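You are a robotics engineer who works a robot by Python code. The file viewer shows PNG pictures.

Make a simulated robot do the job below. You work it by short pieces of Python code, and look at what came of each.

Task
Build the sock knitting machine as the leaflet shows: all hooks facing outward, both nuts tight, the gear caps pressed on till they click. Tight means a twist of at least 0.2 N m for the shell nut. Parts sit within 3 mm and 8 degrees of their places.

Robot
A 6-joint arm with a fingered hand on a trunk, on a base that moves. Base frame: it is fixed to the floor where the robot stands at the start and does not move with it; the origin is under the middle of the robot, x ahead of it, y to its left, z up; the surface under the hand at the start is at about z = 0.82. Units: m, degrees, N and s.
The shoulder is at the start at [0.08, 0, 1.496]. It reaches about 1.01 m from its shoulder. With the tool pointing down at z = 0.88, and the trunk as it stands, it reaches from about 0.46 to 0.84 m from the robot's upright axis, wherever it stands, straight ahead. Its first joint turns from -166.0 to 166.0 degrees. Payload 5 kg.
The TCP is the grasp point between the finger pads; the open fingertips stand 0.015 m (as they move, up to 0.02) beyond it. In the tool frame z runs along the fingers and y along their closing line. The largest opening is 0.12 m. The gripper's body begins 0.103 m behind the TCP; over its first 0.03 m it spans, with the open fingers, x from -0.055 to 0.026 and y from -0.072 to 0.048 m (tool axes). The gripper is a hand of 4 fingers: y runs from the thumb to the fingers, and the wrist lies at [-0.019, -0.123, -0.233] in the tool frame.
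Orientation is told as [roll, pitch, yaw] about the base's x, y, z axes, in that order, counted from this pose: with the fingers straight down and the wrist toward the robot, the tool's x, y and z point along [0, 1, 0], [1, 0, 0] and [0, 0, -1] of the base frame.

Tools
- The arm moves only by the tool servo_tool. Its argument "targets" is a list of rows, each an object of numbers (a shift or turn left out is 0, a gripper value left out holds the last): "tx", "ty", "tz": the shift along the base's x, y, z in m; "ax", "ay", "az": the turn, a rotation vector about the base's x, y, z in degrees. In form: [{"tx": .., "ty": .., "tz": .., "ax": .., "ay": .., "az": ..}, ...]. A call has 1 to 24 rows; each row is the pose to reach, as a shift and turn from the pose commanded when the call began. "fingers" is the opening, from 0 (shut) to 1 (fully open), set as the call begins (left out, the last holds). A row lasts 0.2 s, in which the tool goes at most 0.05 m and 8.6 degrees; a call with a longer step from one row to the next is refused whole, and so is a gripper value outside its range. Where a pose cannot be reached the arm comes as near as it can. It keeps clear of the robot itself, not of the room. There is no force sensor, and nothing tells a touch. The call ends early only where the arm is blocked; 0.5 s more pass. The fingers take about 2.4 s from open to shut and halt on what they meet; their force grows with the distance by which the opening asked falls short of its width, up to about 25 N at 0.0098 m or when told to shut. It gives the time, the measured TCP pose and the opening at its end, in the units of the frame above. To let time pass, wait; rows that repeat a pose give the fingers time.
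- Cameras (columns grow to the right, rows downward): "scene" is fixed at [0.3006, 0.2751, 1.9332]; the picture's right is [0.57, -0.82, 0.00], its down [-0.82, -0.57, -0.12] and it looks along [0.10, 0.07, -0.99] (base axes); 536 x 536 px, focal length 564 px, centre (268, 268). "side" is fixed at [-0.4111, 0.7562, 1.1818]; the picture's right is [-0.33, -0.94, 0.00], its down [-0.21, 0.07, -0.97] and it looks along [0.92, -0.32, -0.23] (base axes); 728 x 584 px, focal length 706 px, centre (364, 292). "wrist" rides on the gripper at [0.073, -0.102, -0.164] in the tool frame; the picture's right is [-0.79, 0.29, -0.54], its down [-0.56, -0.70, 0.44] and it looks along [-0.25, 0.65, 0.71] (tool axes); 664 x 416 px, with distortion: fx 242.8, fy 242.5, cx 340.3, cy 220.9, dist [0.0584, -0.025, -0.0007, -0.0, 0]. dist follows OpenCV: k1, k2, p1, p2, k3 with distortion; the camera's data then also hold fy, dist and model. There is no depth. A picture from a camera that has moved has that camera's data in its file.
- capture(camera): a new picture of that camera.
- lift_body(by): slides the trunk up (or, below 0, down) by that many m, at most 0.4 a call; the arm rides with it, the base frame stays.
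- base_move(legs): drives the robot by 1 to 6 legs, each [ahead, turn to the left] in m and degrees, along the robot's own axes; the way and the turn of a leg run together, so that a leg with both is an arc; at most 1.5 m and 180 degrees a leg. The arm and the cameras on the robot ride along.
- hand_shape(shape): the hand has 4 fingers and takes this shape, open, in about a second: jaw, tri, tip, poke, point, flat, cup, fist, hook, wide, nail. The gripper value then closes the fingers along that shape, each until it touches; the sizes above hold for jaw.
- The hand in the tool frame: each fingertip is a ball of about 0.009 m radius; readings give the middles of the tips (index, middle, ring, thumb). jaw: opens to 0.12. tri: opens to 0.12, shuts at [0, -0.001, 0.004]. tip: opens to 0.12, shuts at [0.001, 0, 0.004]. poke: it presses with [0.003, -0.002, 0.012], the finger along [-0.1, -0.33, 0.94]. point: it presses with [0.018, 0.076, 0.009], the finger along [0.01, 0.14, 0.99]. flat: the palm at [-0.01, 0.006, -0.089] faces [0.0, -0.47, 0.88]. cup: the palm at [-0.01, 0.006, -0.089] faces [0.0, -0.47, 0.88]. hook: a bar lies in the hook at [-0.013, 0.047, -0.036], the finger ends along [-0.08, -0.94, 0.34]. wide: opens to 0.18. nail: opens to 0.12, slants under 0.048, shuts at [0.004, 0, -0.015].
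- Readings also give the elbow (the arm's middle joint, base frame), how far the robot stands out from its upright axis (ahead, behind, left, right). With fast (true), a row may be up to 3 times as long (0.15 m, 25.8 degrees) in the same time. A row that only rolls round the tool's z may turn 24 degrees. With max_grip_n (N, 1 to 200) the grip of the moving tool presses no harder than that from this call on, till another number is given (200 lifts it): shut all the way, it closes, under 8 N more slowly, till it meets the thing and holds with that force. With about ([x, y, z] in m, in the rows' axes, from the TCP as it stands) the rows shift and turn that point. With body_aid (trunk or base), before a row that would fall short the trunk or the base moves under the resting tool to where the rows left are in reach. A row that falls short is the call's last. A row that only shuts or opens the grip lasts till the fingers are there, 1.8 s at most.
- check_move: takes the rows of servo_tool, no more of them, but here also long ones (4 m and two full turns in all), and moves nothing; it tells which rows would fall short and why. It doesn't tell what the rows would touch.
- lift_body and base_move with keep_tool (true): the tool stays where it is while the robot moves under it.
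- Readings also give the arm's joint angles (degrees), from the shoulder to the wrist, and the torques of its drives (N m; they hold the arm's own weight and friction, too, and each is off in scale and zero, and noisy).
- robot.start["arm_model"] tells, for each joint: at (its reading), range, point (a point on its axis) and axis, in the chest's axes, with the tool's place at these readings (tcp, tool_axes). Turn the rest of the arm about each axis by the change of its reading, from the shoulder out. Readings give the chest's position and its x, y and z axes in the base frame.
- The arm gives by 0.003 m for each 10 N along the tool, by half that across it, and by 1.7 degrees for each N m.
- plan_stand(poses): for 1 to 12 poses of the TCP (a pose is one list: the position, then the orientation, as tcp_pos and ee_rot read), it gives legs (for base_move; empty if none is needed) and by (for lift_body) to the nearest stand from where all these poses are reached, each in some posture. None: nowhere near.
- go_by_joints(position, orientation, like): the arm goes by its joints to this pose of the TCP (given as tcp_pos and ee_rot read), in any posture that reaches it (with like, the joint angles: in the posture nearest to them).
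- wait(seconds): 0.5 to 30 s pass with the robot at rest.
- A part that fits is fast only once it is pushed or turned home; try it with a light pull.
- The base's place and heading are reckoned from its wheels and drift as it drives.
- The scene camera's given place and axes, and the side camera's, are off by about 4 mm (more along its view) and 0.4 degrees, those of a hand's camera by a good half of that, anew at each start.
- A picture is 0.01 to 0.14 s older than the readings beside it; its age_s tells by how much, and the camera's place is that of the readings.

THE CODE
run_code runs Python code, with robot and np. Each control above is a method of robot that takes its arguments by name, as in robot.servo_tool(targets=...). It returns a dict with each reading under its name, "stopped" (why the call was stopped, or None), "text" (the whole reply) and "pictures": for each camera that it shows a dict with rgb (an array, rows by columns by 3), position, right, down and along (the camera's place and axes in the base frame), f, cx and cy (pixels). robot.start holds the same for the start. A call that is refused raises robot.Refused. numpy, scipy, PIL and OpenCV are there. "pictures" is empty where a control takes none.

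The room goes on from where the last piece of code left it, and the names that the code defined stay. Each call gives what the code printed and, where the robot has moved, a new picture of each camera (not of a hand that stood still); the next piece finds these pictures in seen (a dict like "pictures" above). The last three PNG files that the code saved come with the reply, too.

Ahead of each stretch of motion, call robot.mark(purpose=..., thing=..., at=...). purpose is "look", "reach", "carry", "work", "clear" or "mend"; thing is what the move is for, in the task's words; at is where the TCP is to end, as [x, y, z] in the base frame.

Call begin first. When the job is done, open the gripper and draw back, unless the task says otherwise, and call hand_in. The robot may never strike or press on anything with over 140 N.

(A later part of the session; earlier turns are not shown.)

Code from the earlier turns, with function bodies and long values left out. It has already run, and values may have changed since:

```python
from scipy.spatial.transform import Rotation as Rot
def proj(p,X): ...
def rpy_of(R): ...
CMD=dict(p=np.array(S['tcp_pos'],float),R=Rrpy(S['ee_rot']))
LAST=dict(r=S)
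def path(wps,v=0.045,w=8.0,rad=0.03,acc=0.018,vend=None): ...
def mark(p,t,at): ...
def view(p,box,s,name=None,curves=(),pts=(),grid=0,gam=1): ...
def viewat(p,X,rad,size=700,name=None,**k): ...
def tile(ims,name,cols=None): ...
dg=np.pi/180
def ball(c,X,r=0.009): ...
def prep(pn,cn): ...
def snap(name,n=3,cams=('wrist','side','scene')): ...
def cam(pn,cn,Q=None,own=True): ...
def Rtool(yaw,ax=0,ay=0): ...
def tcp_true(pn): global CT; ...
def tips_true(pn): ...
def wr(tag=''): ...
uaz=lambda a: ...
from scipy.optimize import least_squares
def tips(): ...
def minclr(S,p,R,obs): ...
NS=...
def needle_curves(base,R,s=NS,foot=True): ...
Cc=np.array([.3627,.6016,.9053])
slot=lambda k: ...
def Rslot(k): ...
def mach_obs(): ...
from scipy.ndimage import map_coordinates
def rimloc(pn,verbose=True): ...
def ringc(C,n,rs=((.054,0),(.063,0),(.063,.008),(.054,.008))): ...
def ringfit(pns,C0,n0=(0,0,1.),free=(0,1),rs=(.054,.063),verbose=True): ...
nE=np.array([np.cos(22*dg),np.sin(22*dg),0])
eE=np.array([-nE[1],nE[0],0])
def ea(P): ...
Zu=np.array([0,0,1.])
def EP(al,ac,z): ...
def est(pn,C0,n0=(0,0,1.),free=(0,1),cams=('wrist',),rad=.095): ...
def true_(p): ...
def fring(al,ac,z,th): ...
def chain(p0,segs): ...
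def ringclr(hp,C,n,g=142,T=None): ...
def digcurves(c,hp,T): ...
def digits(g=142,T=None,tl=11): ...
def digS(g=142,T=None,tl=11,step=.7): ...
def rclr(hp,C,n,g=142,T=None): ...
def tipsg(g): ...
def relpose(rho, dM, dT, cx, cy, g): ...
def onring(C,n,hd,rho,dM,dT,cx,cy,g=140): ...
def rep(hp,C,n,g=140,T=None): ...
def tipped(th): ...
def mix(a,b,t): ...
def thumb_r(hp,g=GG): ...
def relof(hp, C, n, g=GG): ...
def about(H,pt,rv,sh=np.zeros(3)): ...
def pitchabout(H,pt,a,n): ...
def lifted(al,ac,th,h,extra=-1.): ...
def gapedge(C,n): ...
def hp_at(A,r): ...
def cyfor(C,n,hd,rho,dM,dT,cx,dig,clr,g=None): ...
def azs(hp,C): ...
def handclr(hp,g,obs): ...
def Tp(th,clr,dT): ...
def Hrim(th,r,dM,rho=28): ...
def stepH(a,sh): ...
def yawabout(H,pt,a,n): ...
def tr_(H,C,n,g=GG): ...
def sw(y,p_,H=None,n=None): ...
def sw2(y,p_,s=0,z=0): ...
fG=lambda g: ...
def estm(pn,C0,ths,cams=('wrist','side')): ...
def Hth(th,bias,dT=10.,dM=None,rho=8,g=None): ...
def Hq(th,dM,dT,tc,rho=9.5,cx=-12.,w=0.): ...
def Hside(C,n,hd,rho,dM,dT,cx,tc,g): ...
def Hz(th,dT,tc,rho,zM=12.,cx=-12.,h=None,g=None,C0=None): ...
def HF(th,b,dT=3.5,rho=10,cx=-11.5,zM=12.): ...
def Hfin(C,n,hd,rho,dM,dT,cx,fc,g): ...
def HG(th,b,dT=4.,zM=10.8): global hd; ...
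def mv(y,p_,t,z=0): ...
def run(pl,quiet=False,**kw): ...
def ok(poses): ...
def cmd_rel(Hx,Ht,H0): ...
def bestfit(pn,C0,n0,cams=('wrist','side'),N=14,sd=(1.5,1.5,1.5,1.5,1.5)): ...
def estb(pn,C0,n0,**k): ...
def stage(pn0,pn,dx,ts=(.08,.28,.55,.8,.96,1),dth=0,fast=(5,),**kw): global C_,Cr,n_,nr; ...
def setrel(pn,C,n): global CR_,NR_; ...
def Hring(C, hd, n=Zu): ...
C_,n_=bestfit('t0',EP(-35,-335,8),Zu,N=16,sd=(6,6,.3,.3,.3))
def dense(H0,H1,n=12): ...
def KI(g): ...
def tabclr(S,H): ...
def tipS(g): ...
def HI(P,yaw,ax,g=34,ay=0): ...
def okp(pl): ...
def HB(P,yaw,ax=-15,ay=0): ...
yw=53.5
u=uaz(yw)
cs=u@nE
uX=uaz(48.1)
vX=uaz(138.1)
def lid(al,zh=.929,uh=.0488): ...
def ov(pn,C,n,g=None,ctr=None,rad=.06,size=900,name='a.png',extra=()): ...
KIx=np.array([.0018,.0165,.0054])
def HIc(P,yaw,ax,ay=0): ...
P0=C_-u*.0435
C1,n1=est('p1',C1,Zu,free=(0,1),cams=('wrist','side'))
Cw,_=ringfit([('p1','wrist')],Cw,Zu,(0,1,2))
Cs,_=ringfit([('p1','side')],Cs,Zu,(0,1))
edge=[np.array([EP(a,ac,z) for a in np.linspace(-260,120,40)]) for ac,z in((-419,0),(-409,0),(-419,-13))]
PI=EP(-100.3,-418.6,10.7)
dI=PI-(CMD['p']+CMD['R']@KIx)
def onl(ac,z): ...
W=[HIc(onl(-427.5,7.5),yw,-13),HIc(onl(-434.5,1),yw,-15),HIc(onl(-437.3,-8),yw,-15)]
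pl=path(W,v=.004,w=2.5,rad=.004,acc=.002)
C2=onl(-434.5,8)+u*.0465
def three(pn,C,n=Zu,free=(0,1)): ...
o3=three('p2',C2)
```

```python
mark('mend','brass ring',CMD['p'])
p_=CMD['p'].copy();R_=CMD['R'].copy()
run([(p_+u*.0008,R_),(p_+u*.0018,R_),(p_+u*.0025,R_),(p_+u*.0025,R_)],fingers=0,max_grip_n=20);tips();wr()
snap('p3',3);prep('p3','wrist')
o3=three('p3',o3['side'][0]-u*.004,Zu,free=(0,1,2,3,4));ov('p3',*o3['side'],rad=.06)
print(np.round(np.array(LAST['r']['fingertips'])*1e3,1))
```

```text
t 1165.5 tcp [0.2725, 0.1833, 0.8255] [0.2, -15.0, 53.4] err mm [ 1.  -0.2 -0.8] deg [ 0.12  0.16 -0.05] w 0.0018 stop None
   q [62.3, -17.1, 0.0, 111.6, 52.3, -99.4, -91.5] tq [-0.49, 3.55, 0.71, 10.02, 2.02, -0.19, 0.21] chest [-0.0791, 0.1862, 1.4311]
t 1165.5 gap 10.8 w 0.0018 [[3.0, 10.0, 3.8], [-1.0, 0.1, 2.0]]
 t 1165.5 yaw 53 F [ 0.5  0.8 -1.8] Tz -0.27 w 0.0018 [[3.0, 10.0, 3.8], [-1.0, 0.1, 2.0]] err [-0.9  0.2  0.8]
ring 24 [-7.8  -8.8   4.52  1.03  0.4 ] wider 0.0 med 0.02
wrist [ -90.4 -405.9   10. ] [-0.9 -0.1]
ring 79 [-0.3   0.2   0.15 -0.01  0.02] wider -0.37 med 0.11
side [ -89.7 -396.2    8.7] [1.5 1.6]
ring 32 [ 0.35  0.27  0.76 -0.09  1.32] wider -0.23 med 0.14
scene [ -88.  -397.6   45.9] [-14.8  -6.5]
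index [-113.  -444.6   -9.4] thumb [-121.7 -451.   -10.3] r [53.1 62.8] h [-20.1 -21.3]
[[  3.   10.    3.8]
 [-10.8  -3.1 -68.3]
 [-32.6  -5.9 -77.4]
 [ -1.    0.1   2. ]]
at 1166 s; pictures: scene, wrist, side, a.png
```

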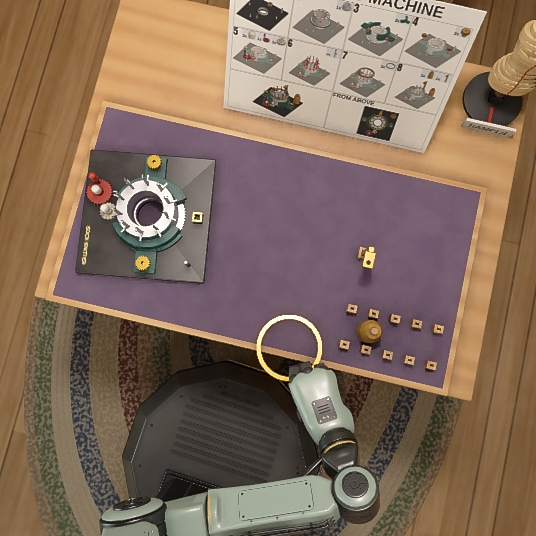

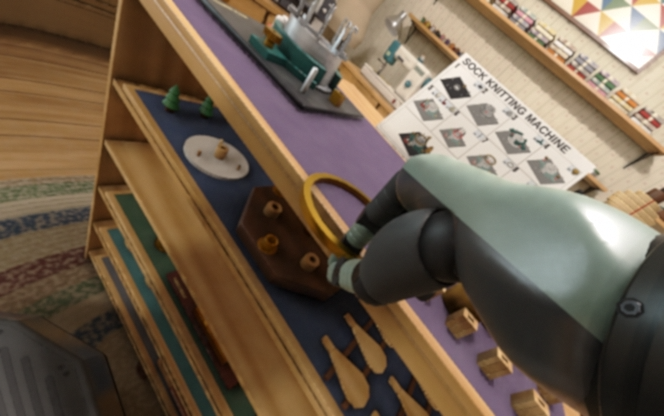

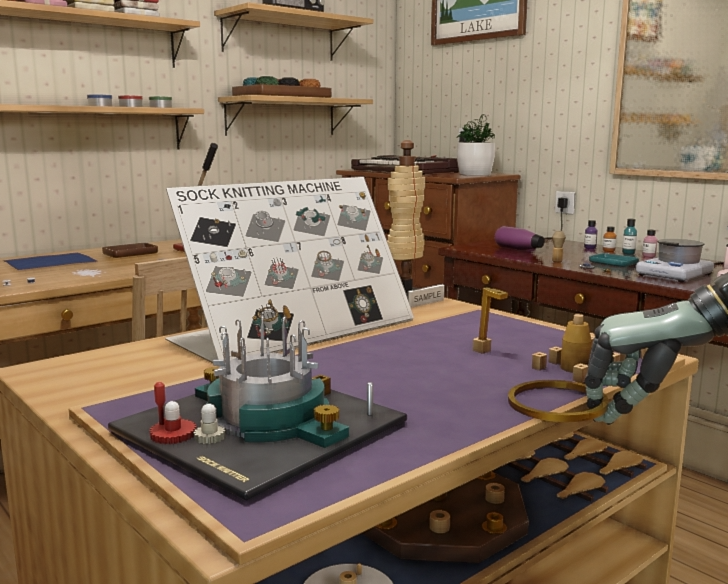

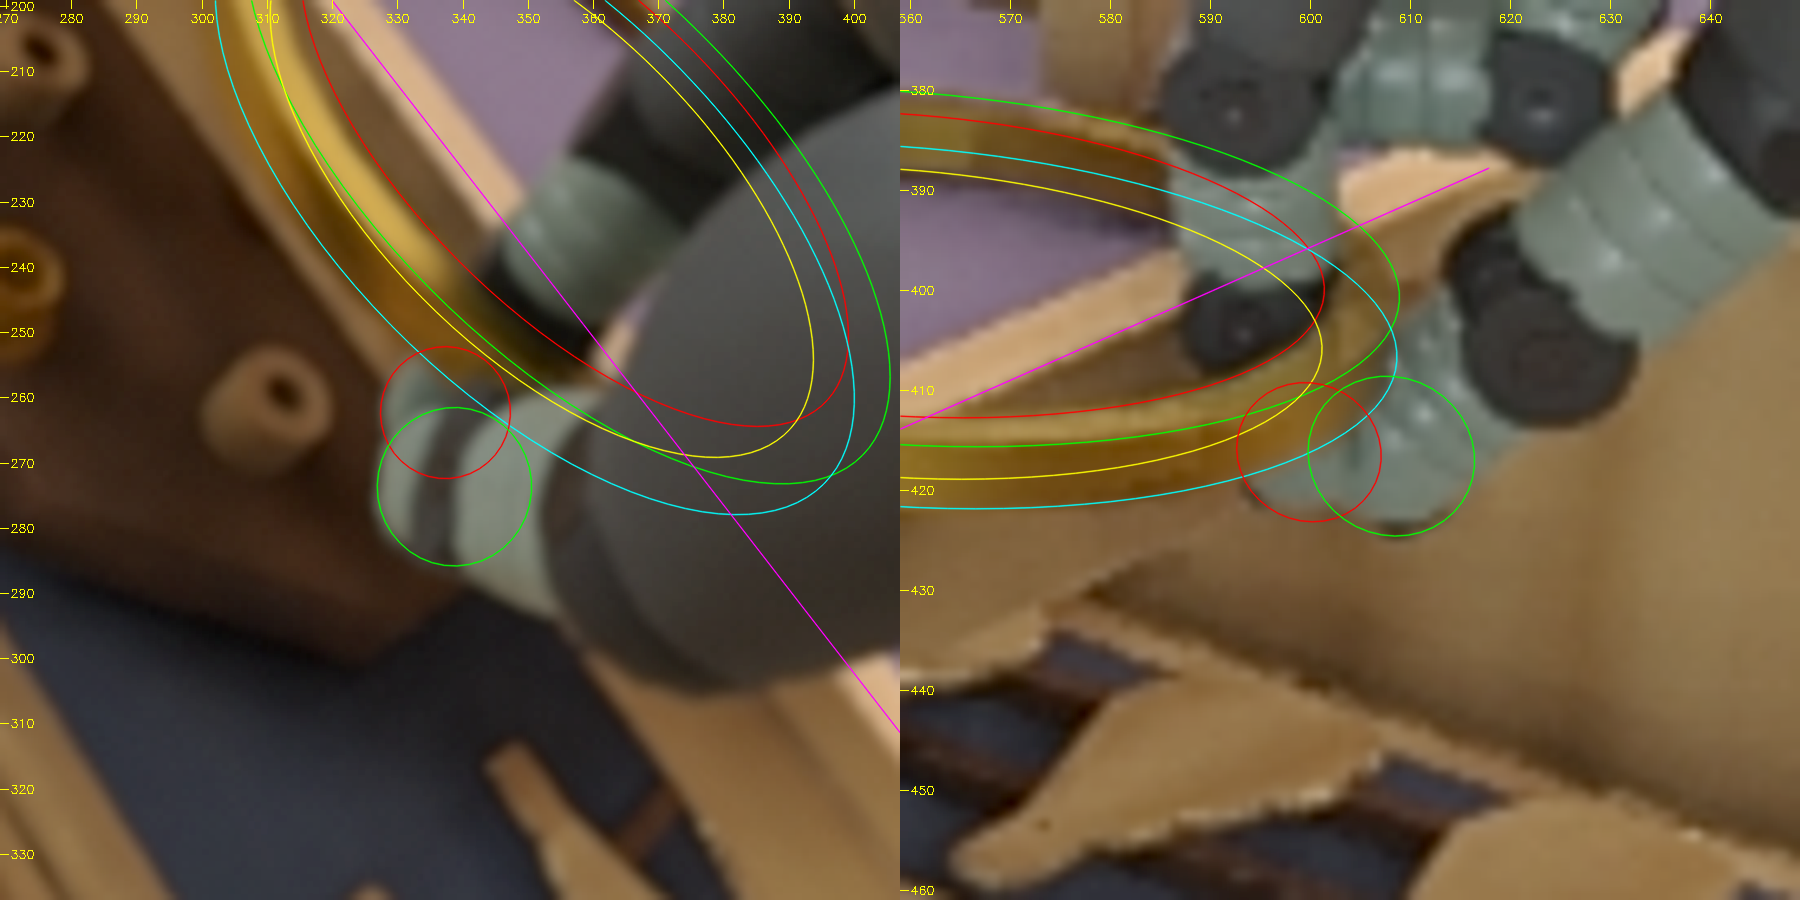

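```python
uL=uaz(51);pL=CMD['p'].copy();RL=CMD['R'].copy()
def larc(a): return pL+uL*(.121*(1-np.cos(a*dg))+.025*np.clip((a-12)/35,0,1))+Zu*.121*np.sin(a*dg)
W=[(larc(a),RL) for a in np.arange(5,51,5)]
pl=path(W,v=.011,rad=.004,acc=.002);print(len(pl),okp(pl),[tabclr(np.vstack(tipS(19)[:2]),(p+dI,R)) for p,R in pl[:6]])
mark('carry','brass ring',W[-1][0])
run(pl);wr()
snap('p4',3);prep('p4','wrist')
a_=51*dg;n4=uL*np.sin(a_)+Zu*np.cos(a_);Fp=EP(-88,-398,0)+uL*(.0626+.025);C4=Fp+(-uL*np.cos(a_)+Zu*np.sin(a_))*.0626+n4*.008
ov('p4',C4,n4,ctr=C4,rad=.11)
```

```text
13 ok [np.float64(11.1), np.float64(13.3), np.float64(16.3), np.float64(21.3), np.float64(27.8), np.float64(34.1)]
t 1168.6 tcp [0.3145, 0.2354, 0.9183] [-0.3, -15.2, 53.3] err mm [ 0.  -1.1 -0.7] deg [-0.01 -0.35 -0.28] w 0.0018 stop None
   q [47.2, -15.4, 0.0, 125.9, 52.3, -97.2, -69.7] tq [0.12, 4.16, 1.09, 9.77, 1.93, 0.48, 0.15] chest [-0.0791, 0.1862, 1.4311]
 t 1168.6 yaw 53 F [ 0.7  0.4 -0.4] Tz -0.20 w 0.0018 [[3.0, 10.0, 3.8], [-1.0, 0.1, 2.0]] err [-0.7 -1.   0.4]
index [ -81.4 -383.2   84.7] thumb [ -90.  -389.7   83.9] r [48.2 54.1] h [-10.2 -18.4]
at 1169 s; pictures: scene, wrist, side, a.png
```

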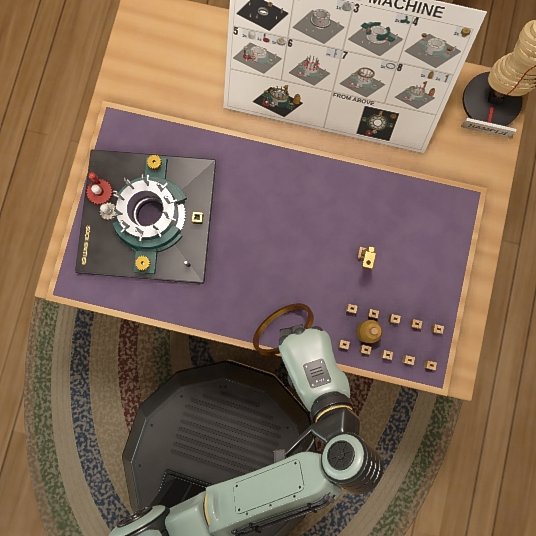

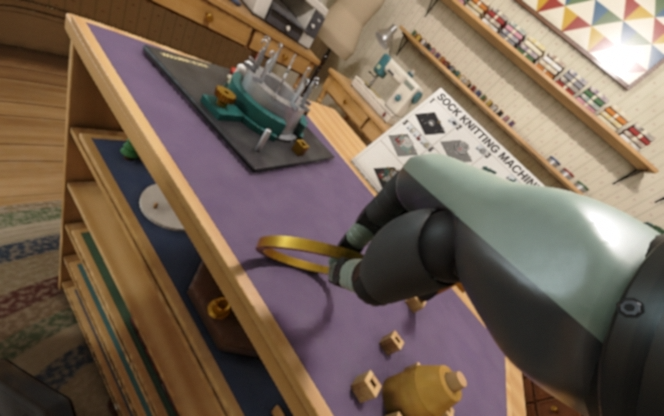

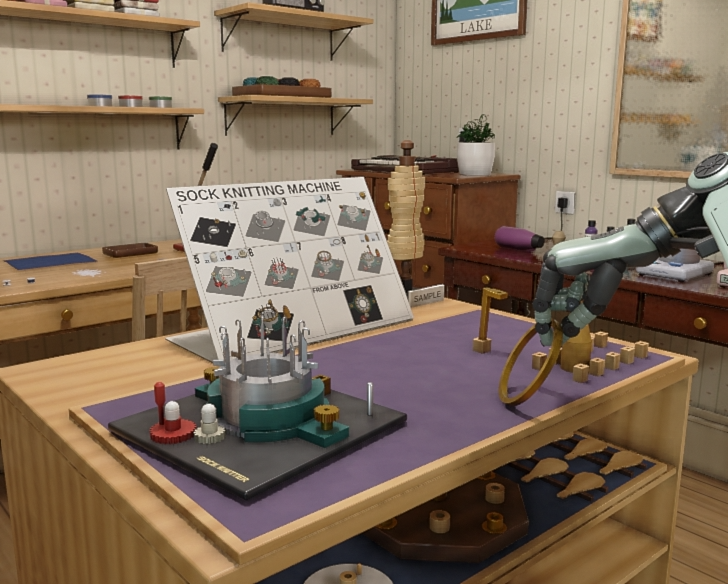

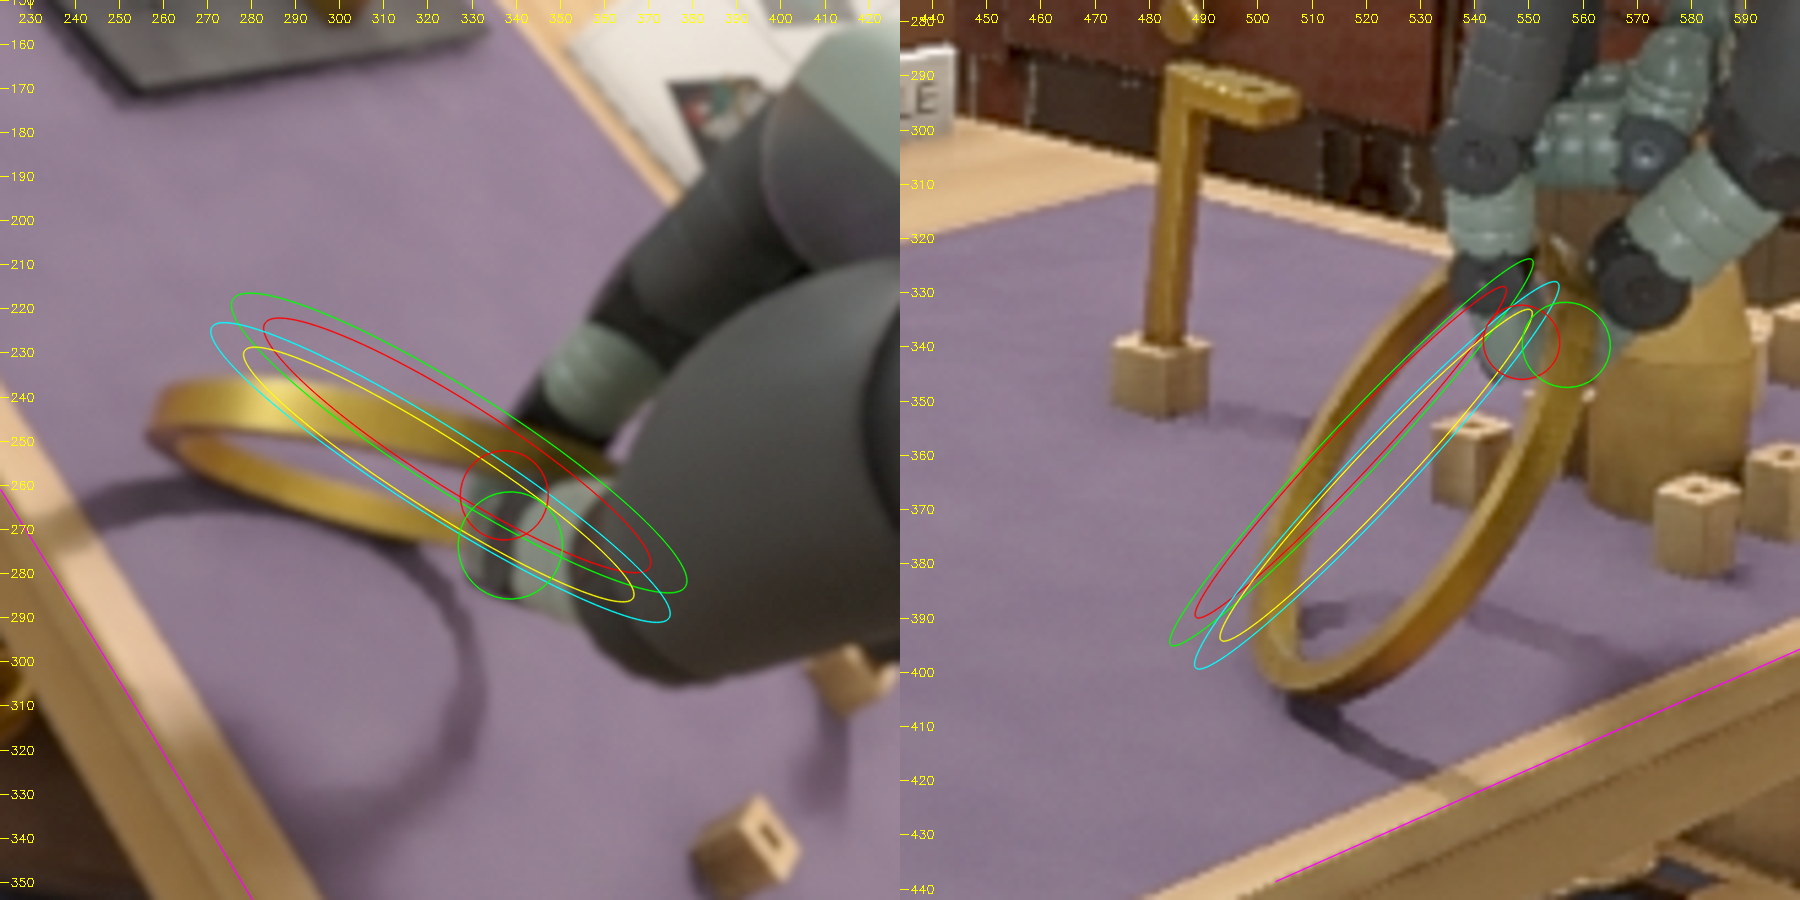

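```python
from scipy.ndimage import gaussian_filter
from scipy.optimize import minimize
def nof(az,til): return uaz(az)*np.sin(til*dg)+Zu*np.cos(til*dg)
def aztil(n): return round(float(np.degrees(np.arctan2(n[1],n[0]))),1),round(float(np.degrees(np.arccos(n[2]))),1)
def ymap(c,s):
    f=c['rgb'].astype(float);Y=((f[...,0]+f[...,1])/2-f[...,2])/(f.sum(2)/3+15);return gaussian_filter(np.clip((Y-.45)/.35,0,1),s)
def blobfit(pn,M0,n0,cams=('wrist','side','scene'),N=8,sd=(4,4,2,8,5)):
    """M: centre of the ring's body"""
    cs_=[cam(pn,cn) for cn in cams];t=np.arange(0,360,5.)[:,None]*dg;rs=np.random.RandomState(0);a0=np.cross(n0,[0.3,.2,1]);a0/=np.linalg.norm(a0);b0=np.cross(n0,a0)
    def pose(x): return M0+x[:3]*1e-3,Rot.from_rotvec((a0*x[3]+b0*x[4])*dg).apply(n0)
    def cost(x,Ys):
        M,n=pose(x);a=np.cross(n,b0);a/=np.linalg.norm(a);b=np.cross(n,a);e=np.cos(t)*a+np.sin(t)*b
        P=np.vstack([M+e*r+n*h for r in(.0555,.061) for h in(-.0027,.0027)]);s=0
        for c,Y in zip(cs_,Ys):
            uv=proj(c,P)-.5;s+=map_coordinates(Y,[uv[:,1],uv[:,0]],order=1).mean()
        return -s
    L=[[ymap(c,s) for c in cs_] for s in(3,1.5,.6)];res=[]
    for i in range(N):
        x=rs.randn(5)*sd*(i>0)
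        for Ys in L: x=minimize(cost,x,args=(Ys,),method='Nelder-Mead',options=dict(xatol=.05,fatol=1e-4,initial_simplex=np.vstack([x,x+np.eye(5)*1.5]))).x
        res.append((cost(x,L[-1]),x))
    res.sort(key=lambda r:r[0])
    for c_,x in res[:3]: M,n=pose(x);print(round(c_,3),ea(M),aztil(n))
    return pose(res[0][1])
def ov3(pn,M,n,rad=.085,ctr=None,extra=(),cams=('wrist','side','scene')):
    tile([viewat(cam(pn,cn),M if ctr is None else ctr,rad,1980//len(cams),gam=.75,grid=10,curves=ringc(M+n*.004,n)+list(extra)) for cn in cams],'a.png')
M4,n4=blobfit('p4',EP(-58,-366,53),nof(72,58));ov3('p4',M4,n4)
low=M4-n4*.004+.0626*(n4*n4[2]-Zu)/np.linalg.norm(n4*n4[2]-Zu);print('low',ea(low));H=tcp_true('p4');print(np.round((M4-H[0])@H[1]*1e3,1))
```

```text
-1.383 [ -66.3 -367.6   54.4] (72.0, 59.5)
-1.383 [ -66.3 -367.6   54.4] (72.0, 59.5)
-1.383 [ -66.3 -367.5   54.4] (72.1, 59.5)
low [ -44.6 -349.4   -1.6]
[ 7.7 22.5 38.6]
at 1169 s; pictures: a.png
```

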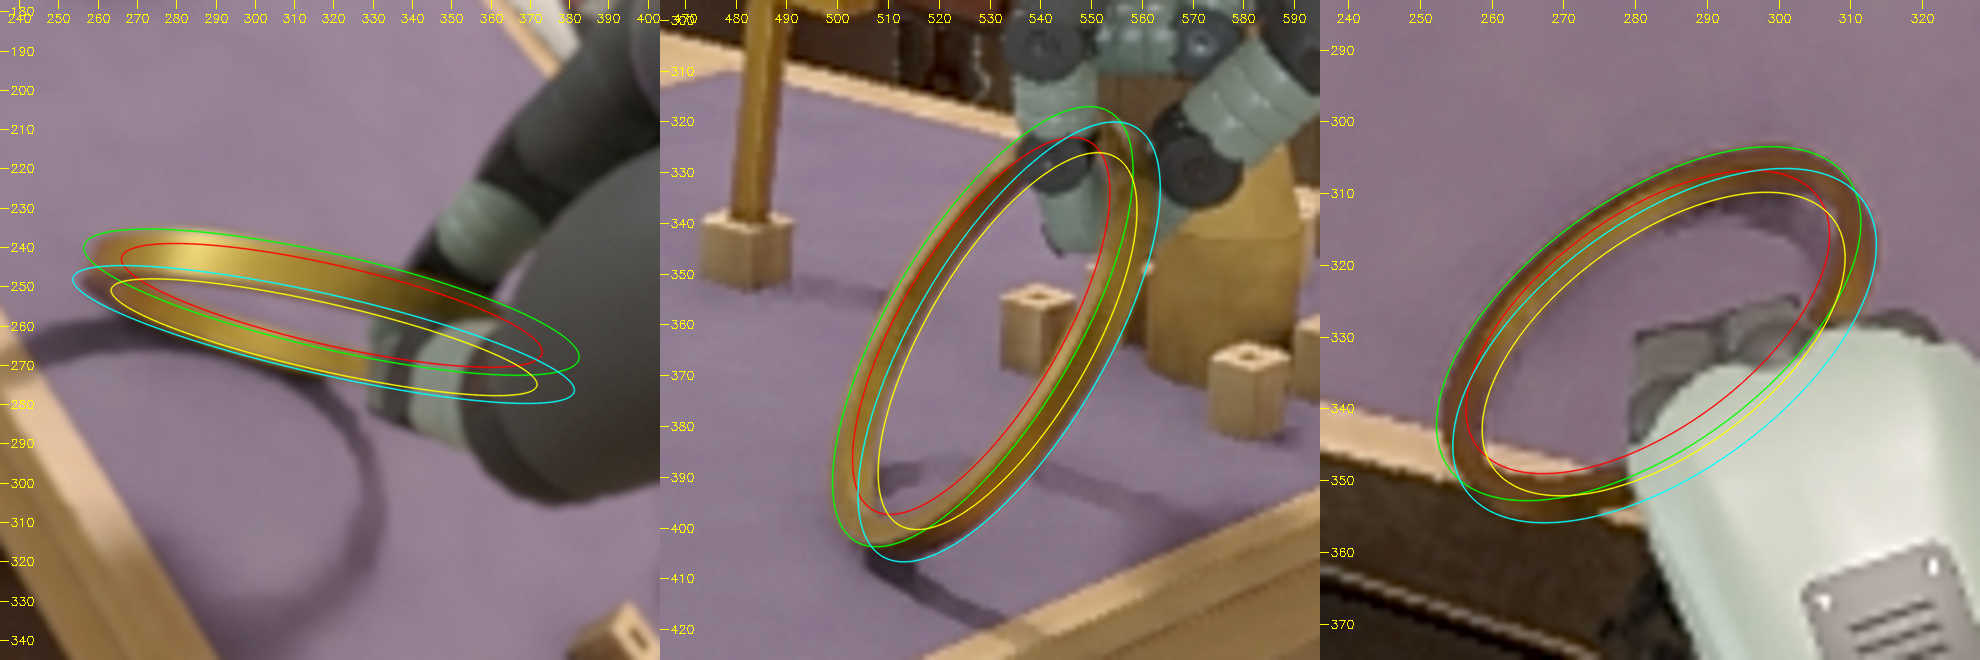

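```python
p4=CMD['p'].copy();u4=uaz(72)
def larc2(a): return p4+u4*.118*(np.cos(59.5*dg)-np.cos(a*dg))*.93+Zu*.118*(np.sin(a*dg)-np.sin(59.5*dg))
W=[(larc2(a),RL) for a in (66,73,80,87)];W+=[(larc2(89)+Zu*.008+u4*.003,RL),(larc2(90)+Zu*.025+u4*.006,RL)]
pl=path(W,v=.009,rad=.005,acc=.0015);print(len(pl),okp(pl))
mark('carry','brass ring',W[-1][0])
run(pl);wr()
snap('p5',3);prep('p5','wrist');H=tcp_true('p5')
M5,n5=blobfit('p5',H[0]+Zu*(-.040),nof(72,90));ov3('p5',M5,n5);print(np.round((M5-H[0])@H[1]*1e3,1),np.round((M5-H[0])*1e3,1))
```

```text
11 ok
t 1171.1 tcp [0.3352, 0.2951, 0.9594] [-0.3, -15.3, 53.5] err mm [ 1.7 -0.1 -0.9] deg [ 0.07 -0.41 -0.08] w 0.0018 stop None
   q [33.6, -14.2, 0.0, 132.3, 47.8, -92.5, -56.0] tq [0.13, 5.55, 0.79, 10.13, 1.92, 0.96, 0.24] chest [-0.079, 0.1863, 1.4311]
 t 1171.1 yaw 54 F [ 0.9  0.8 -1. ] Tz -0.30 w 0.0018 [[3.0, 10.0, 3.8], [-1.1, 0.6, 1.6]] err [-1.4  0.7  1.1]
-1.219 [ -41.6 -350.2   86.6] (63.4, 90.4)
-1.219 [ -41.6 -350.2   86.7] (63.4, 90.4)
-1.219 [ -41.6 -350.2   86.6] (63.4, 90.4)
[ 0.3 -8.6 39.2] [  1.1   1.7 -40.1]
at 1171 s; pictures: scene, wrist, side, a.png
```

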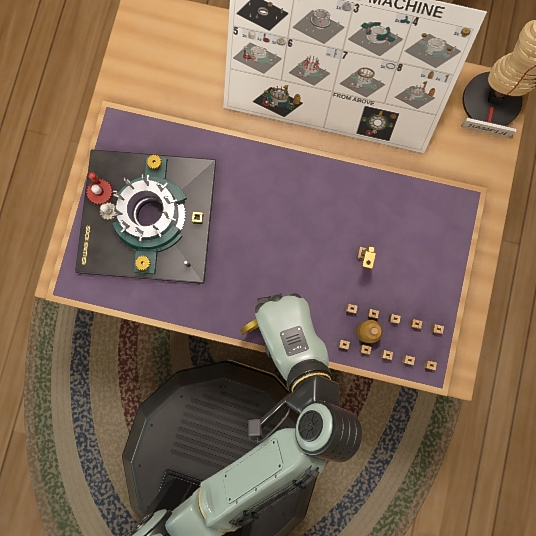

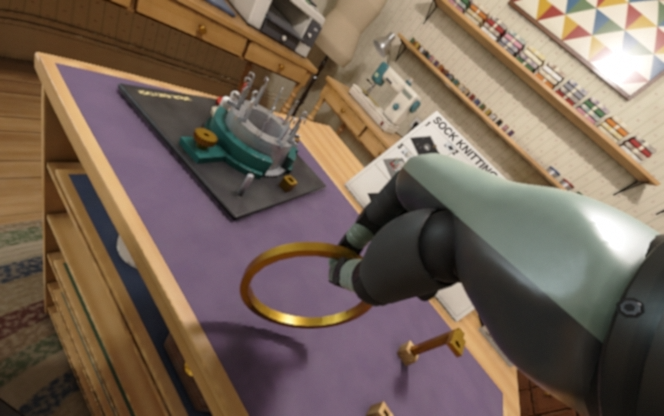

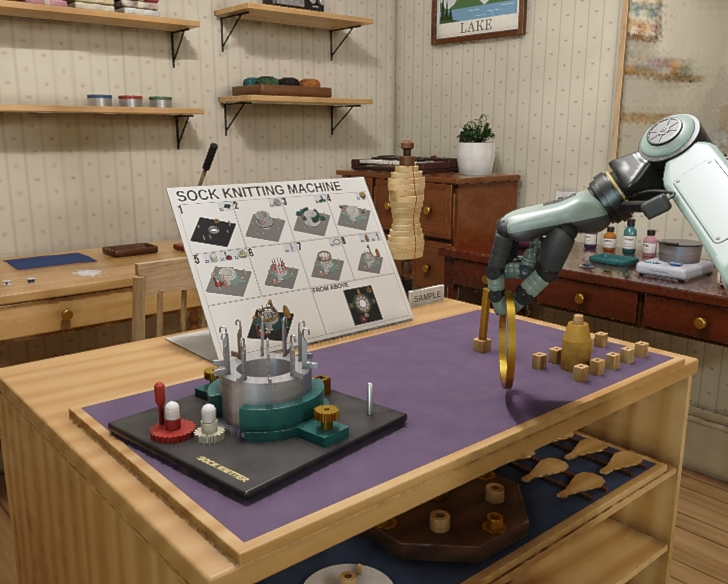

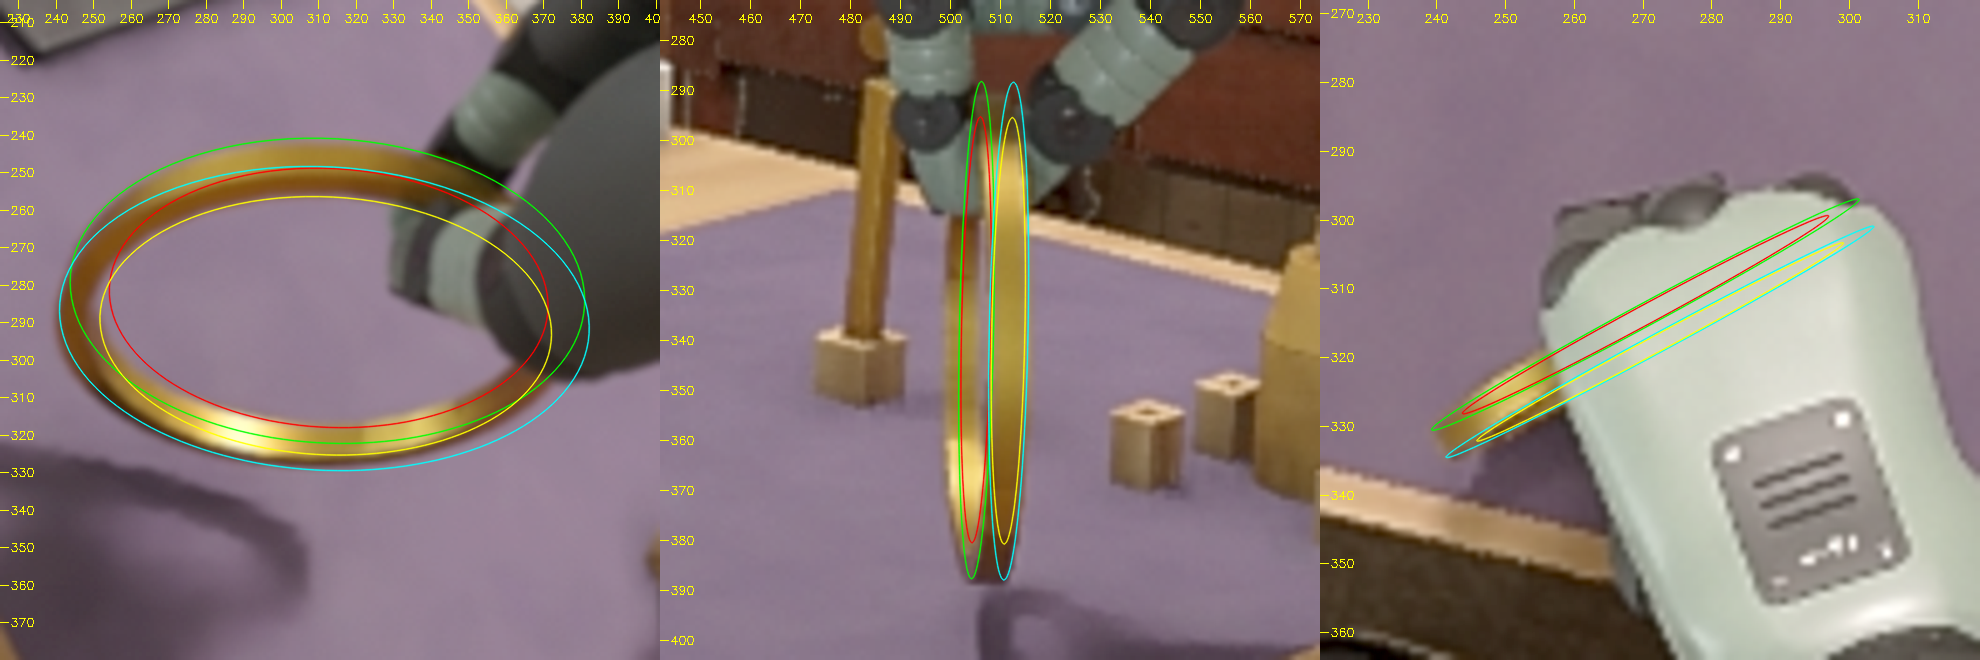

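```python
dI=true_(CMD['p'])-CMD['p']
Mtop=Cc+uX*.066;Mtop[2]=.968+.0626
Rt=Rtool(37.5,-15,0);ptop=Mtop+np.array([-.001,-.0017,.040])-dI
pm=EP(85,-285,0);pm[2]=ptop[2]-.005
pl=path([(pm,Rtool(45,-15,0)),(ptop,Rt)],v=.022,rad=.07,acc=.0022);print(len(pl),okp(pl))
ob=mach_obs()
def ringS(M,n):
    a=np.cross(n,[.3,.2,1]);a/=np.linalg.norm(a);b=np.cross(n,a);t=np.arange(0,360,3.)[:,None]*dg;return np.c_[M+.0583*(np.cos(t)*a+np.sin(t)*b),np.full(120,.0059)]
print([minclr(ringS(p+dI-Zu*.04,uaz(rpy_of(R)[2]+11)),np.zeros(3),np.eye(3),ob) for p,R in pl[::2]])
mark('carry','brass ring',ptop)
run(pl);wr()
snap('p6',3);rimloc('p6');H=tcp_true('p6')
M6,n6=blobfit('p6',H[0]+Zu*(-.040),nof(48,90));print(np.round((M6-H[0])*1e3,1))
def uv_(P): d=np.array(P)-Cc;return np.round([d@uX*1e3,d@vX*1e3,P[2]*1e3],1)
print(uv_(M6));ov3('p6',M6,n6,rad=.11,ctr=M6-Zu*.03)
```

```text
25 ok
[('pin', 160), ('pin', 145), ('pin', 125), ('pin', 103), ('pin', 85), ('pin', 77), ('h6', 52), ('h6', 20), ('h7', 12), ('h9', 14), ('h0', 11), ('h0', 12), ('h0', 17)]
t 1177.1 tcp [0.4076, 0.6506, 1.07] [-0.1, -14.9, 37.5] err mm [ 1.4 -0.9 -1.2] deg [-0.14  0.02 -0.03] w 0.0018 stop None
   q [-31.1, 16.6, 0.0, 118.2, -8.8, -83.3, 7.8] tq [-0.7, 19.25, 0.98, 10.48, -0.25, 1.88, 0.22] chest [-0.0789, 0.1868, 1.4311]
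 t 1177.1 yaw 38 F [ 0.7  0.1 -2. ] Tz -0.30 w 0.0018 [[3.0, 10.0, 3.8], [-1.8, 0.2, 1.4]] err [-1.6  0.2  1.3]
rim 16 [ 0.24  0.71 -0.28] 0.09 true-cmd [ 0.6 -2.4 -0.8]
-1.525 [ 258.4 -145.2  192.8] (48.7, 92.0)
-1.525 [ 258.4 -145.2  192.8] (48.7, 92.0)
-1.525 [ 258.4 -145.2  192.8] (48.7, 92.0)
[  6.5   1.1 -44.6]
[  69.9   -5.2 1025.8]
at 1177 s; pictures: scene, wrist, side, a.png
```

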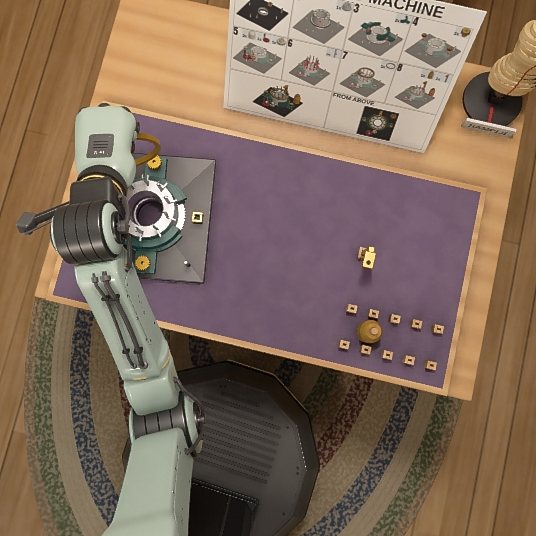

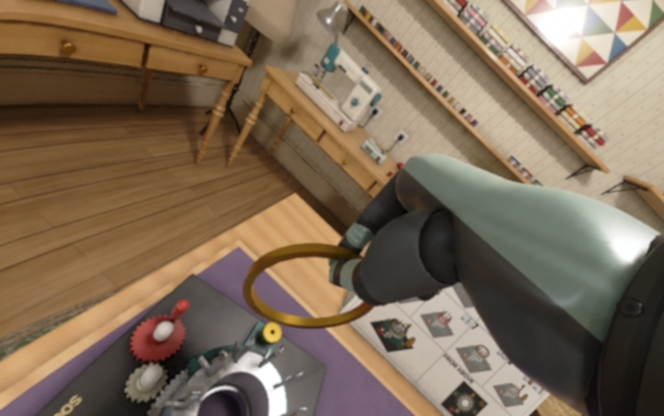

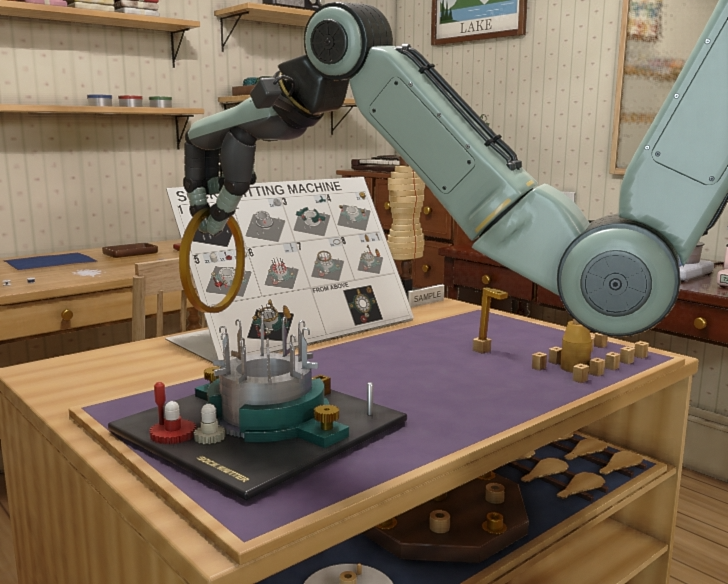

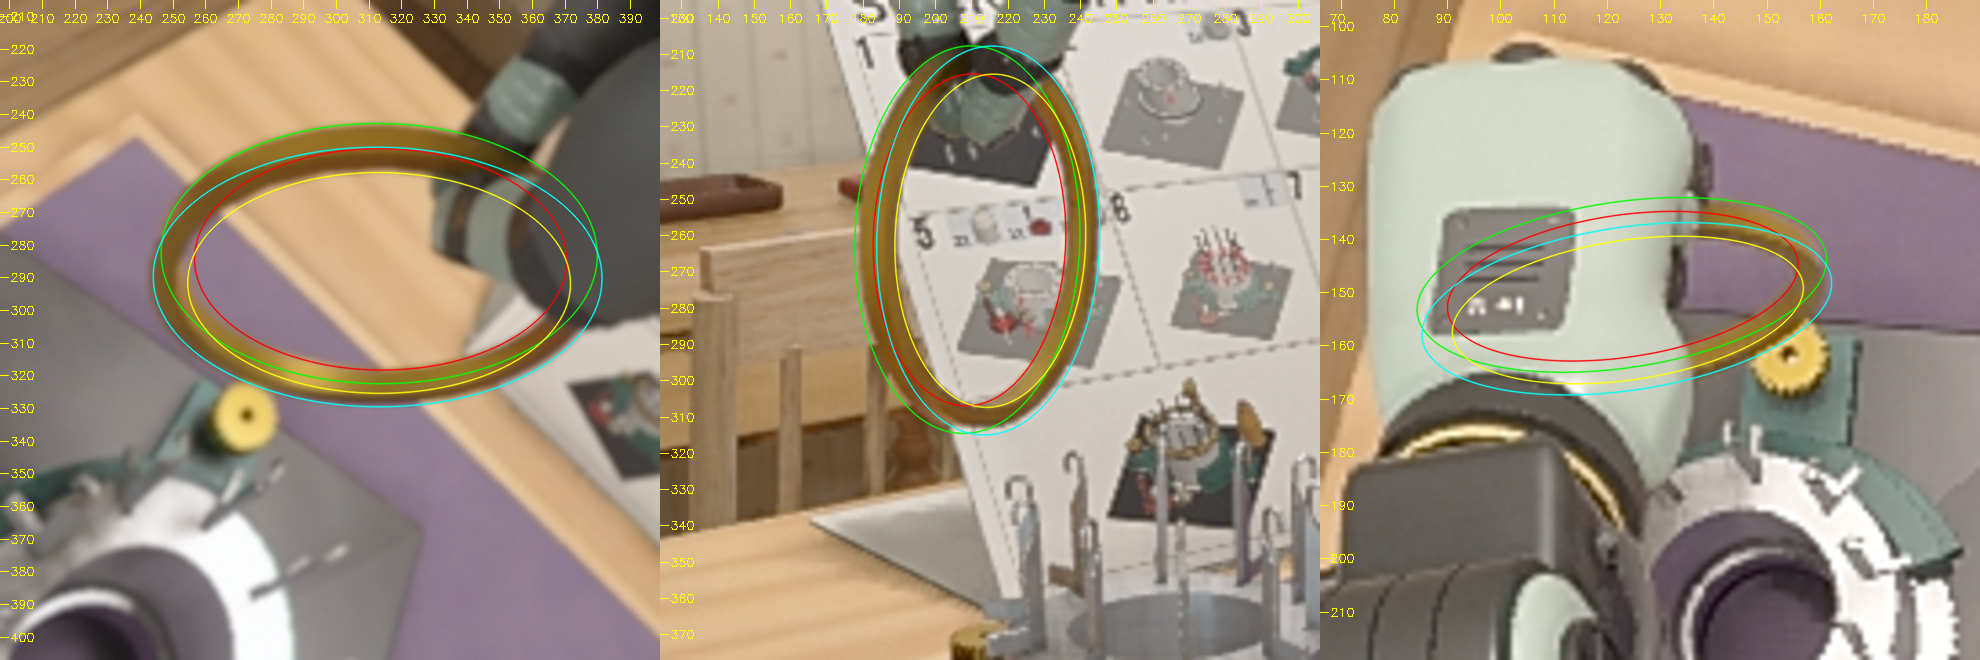

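```python
def silfit(pn,M0,n0,cams=('wrist','side','scene'),free=(0,1,2,3,4),halves=(3.5,2.5,2,1.5),verbose=True,ret=False):
    a0=np.cross(n0,[0.3,.2,1]);a0/=np.linalg.norm(a0);b0=np.cross(n0,a0);t=np.arange(0,360,3.)[:,None]*dg
    CR=[(.054,-.004),(.054,.004),(.0626,-.004),(.0626,.004)]
    def pose(x): return M0+x[:3]*1e-3,Rot.from_rotvec((a0*x[3]+b0*x[4])*dg).apply(n0)
    def geo(x):
        M,n=pose(x);a=np.cross(n,b0);a/=np.linalg.norm(a);b=np.cross(n,a);e=np.cos(t)*a+np.sin(t)*b;return np.array([M+e*r+n*h for r,h in CR]),np.cross(n,e)
    x=np.zeros(5);cs_={cn:cam(pn,cn) for cn in cams}
    for half in halves:
        O={};P,tt=geo(x)
        for cn,c in cs_.items():
            f=c['rgb'].astype(float);U=np.array([proj(c,p) for p in P]);T2=proj(c,P.mean(0)+tt*1e-3)-proj(c,P.mean(0));sp=np.linalg.norm(T2,axis=1);T2/=sp[:,None];N=np.c_[T2[:,1],-T2[:,0]];o=[]
            for j in range(len(t)):
                if sp[j]<.4*sp.max(): continue
                d=U[:,j]@N[j];w=d.max()-d.min()
                for sg in(1,-1):
                    k=np.argmax(sg*d);nn=sg*N[j];s=np.arange(-min(half+.5,w*.6),half+.51,.25);Q=U[k,j]+s[:,None]*nn-.5
                    if Q.min()<1 or Q[:,0].max()>f.shape[1]-2 or Q[:,1].max()>f.shape[0]-2: continue
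                    I=np.stack([map_coordinates(f[...,ch],[Q[:,1],Q[:,0]],order=1) for ch in range(3)],1)
                    Y=((I[:,0]+I[:,1])/2-I[:,2])/(I.mean(1)+15)
                    if Y[:3].mean()<.55 or Y[-3:].mean()>.3: continue
                    dv=I[-2:].mean(0)-I[:2].mean(0)
                    if np.linalg.norm(dv)<25: continue
                    g=(I-I[:2].mean(0))@dv/(dv@dv)
                    if g.min()<-.3 or g.max()>1.3: continue
                    i=np.argmax(g>.5);o.append((k,j,*(U[k,j]+(s[i-1]+(.5-g[i-1])/(g[i]-g[i-1])*.25)*nn),*nn))
            if len(o)>3: O[cn]=np.array(o)
        def res(y):
            z=x.copy();z[list(free)]=y[:len(free)];P,_=geo(z);r=[]
            for i,(cn,o) in enumerate(O.items()): r.append(((proj(cs_[cn],P[o[:,0].astype(int),o[:,1].astype(int)])-o[:,2:4])*o[:,4:6]).sum(1)+y[len(free)+i])
            return np.concatenate(r+[y[len(free):]*1.,z*.02])
        s=least_squares(res,np.r_[x[list(free)],np.zeros(len(O))],loss='soft_l1',f_scale=.3);x[list(free)]=s.x[:len(free)]
    M,n=pose(x)
    if verbose: print(cams,{k:len(v) for k,v in O.items()},'med %.2f'%np.median(abs(s.fun)),'b',np.round(s.x[len(free):],2),'M',uv_(M),aztil(n))
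    return M,n
for cams in(('wrist',),('side',),('side','scene'),('wrist','side','scene')):
    M,n=silfit('p6',M6,n6,cams);print('   rel',np.round((M-H[0])*1e3,1))
print('tcp',uv_(H[0]),'cmd',uv_(CMD['p']))
H5=tcp_true('p5');M,n=silfit('p5',M5,n5,('wrist',));print(np.round((M-H5[0])@H5[1]*1e3,1))
M,n=silfit('p6',M6,n6,('wrist',));print(np.round((M-H[0])@H[1]*1e3,1))
T=tips_true('p6');tile([viewat(cam('p6','side'),H[0]-Zu*.02,.07,900,gam=.75,grid=10,curves=ringc(M+n*.004,n)+[ball(cam('p6','side'),T[0],.0087),ball(cam('p6','side'),T[3],.01)]),viewat(cam('p6','side'),Cc+Zu*.02,.075,900,gam=.75,grid=10,curves=sum([needle_curves(slot(k)-[0,0,.0433],Rslot(k),{**NS,'zb':.0433})[1:] for k in range(10)],[]))],'a.png')
```

```text
('wrist',) {'wrist': 52} med 0.10 b [-0.17] M [  66.6   -2.8 1030.3] (50.0, 91.2)
   rel [  2.5   0.3 -40.1]
('side',) {'side': 146} med 0.16 b [-0.22] M [  70.    -6.8 1027.1] (49.2, 91.8)
   rel [  7.8   0.1 -43.3]
('side', 'scene') {'side': 145, 'scene': 59} med 0.16 b [-0.22 -0.15] M [  68.7   -4.8 1027.5] (49.3, 91.5)
   rel [  5.3   0.4 -42.9]
('wrist', 'side', 'scene') {'wrist': 65, 'side': 146, 'scene': 60} med 0.21 b [ 0.01 -0.22 -0.17] M [  68.3   -4.2 1027.7] (49.5, 91.6)
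   rel [  4.6   0.6 -42.7]
tcp [  64.8   -1.1 1070.4] cmd [  66.2    1.  1071.2]
('wrist',) {'wrist': 90} med 0.14 b [-0.08] M [-245.2 -183.1  917.1] (64.9, 91.4)
[ 1.5 -8.3 41.9]
('wrist',) {'wrist': 52} med 0.10 b [-0.17] M [  66.6   -2.8 1030.3] (50.0, 91.2)
[-1.3 -8.3 39.3]
at 1177 s; pictures: a.png
```

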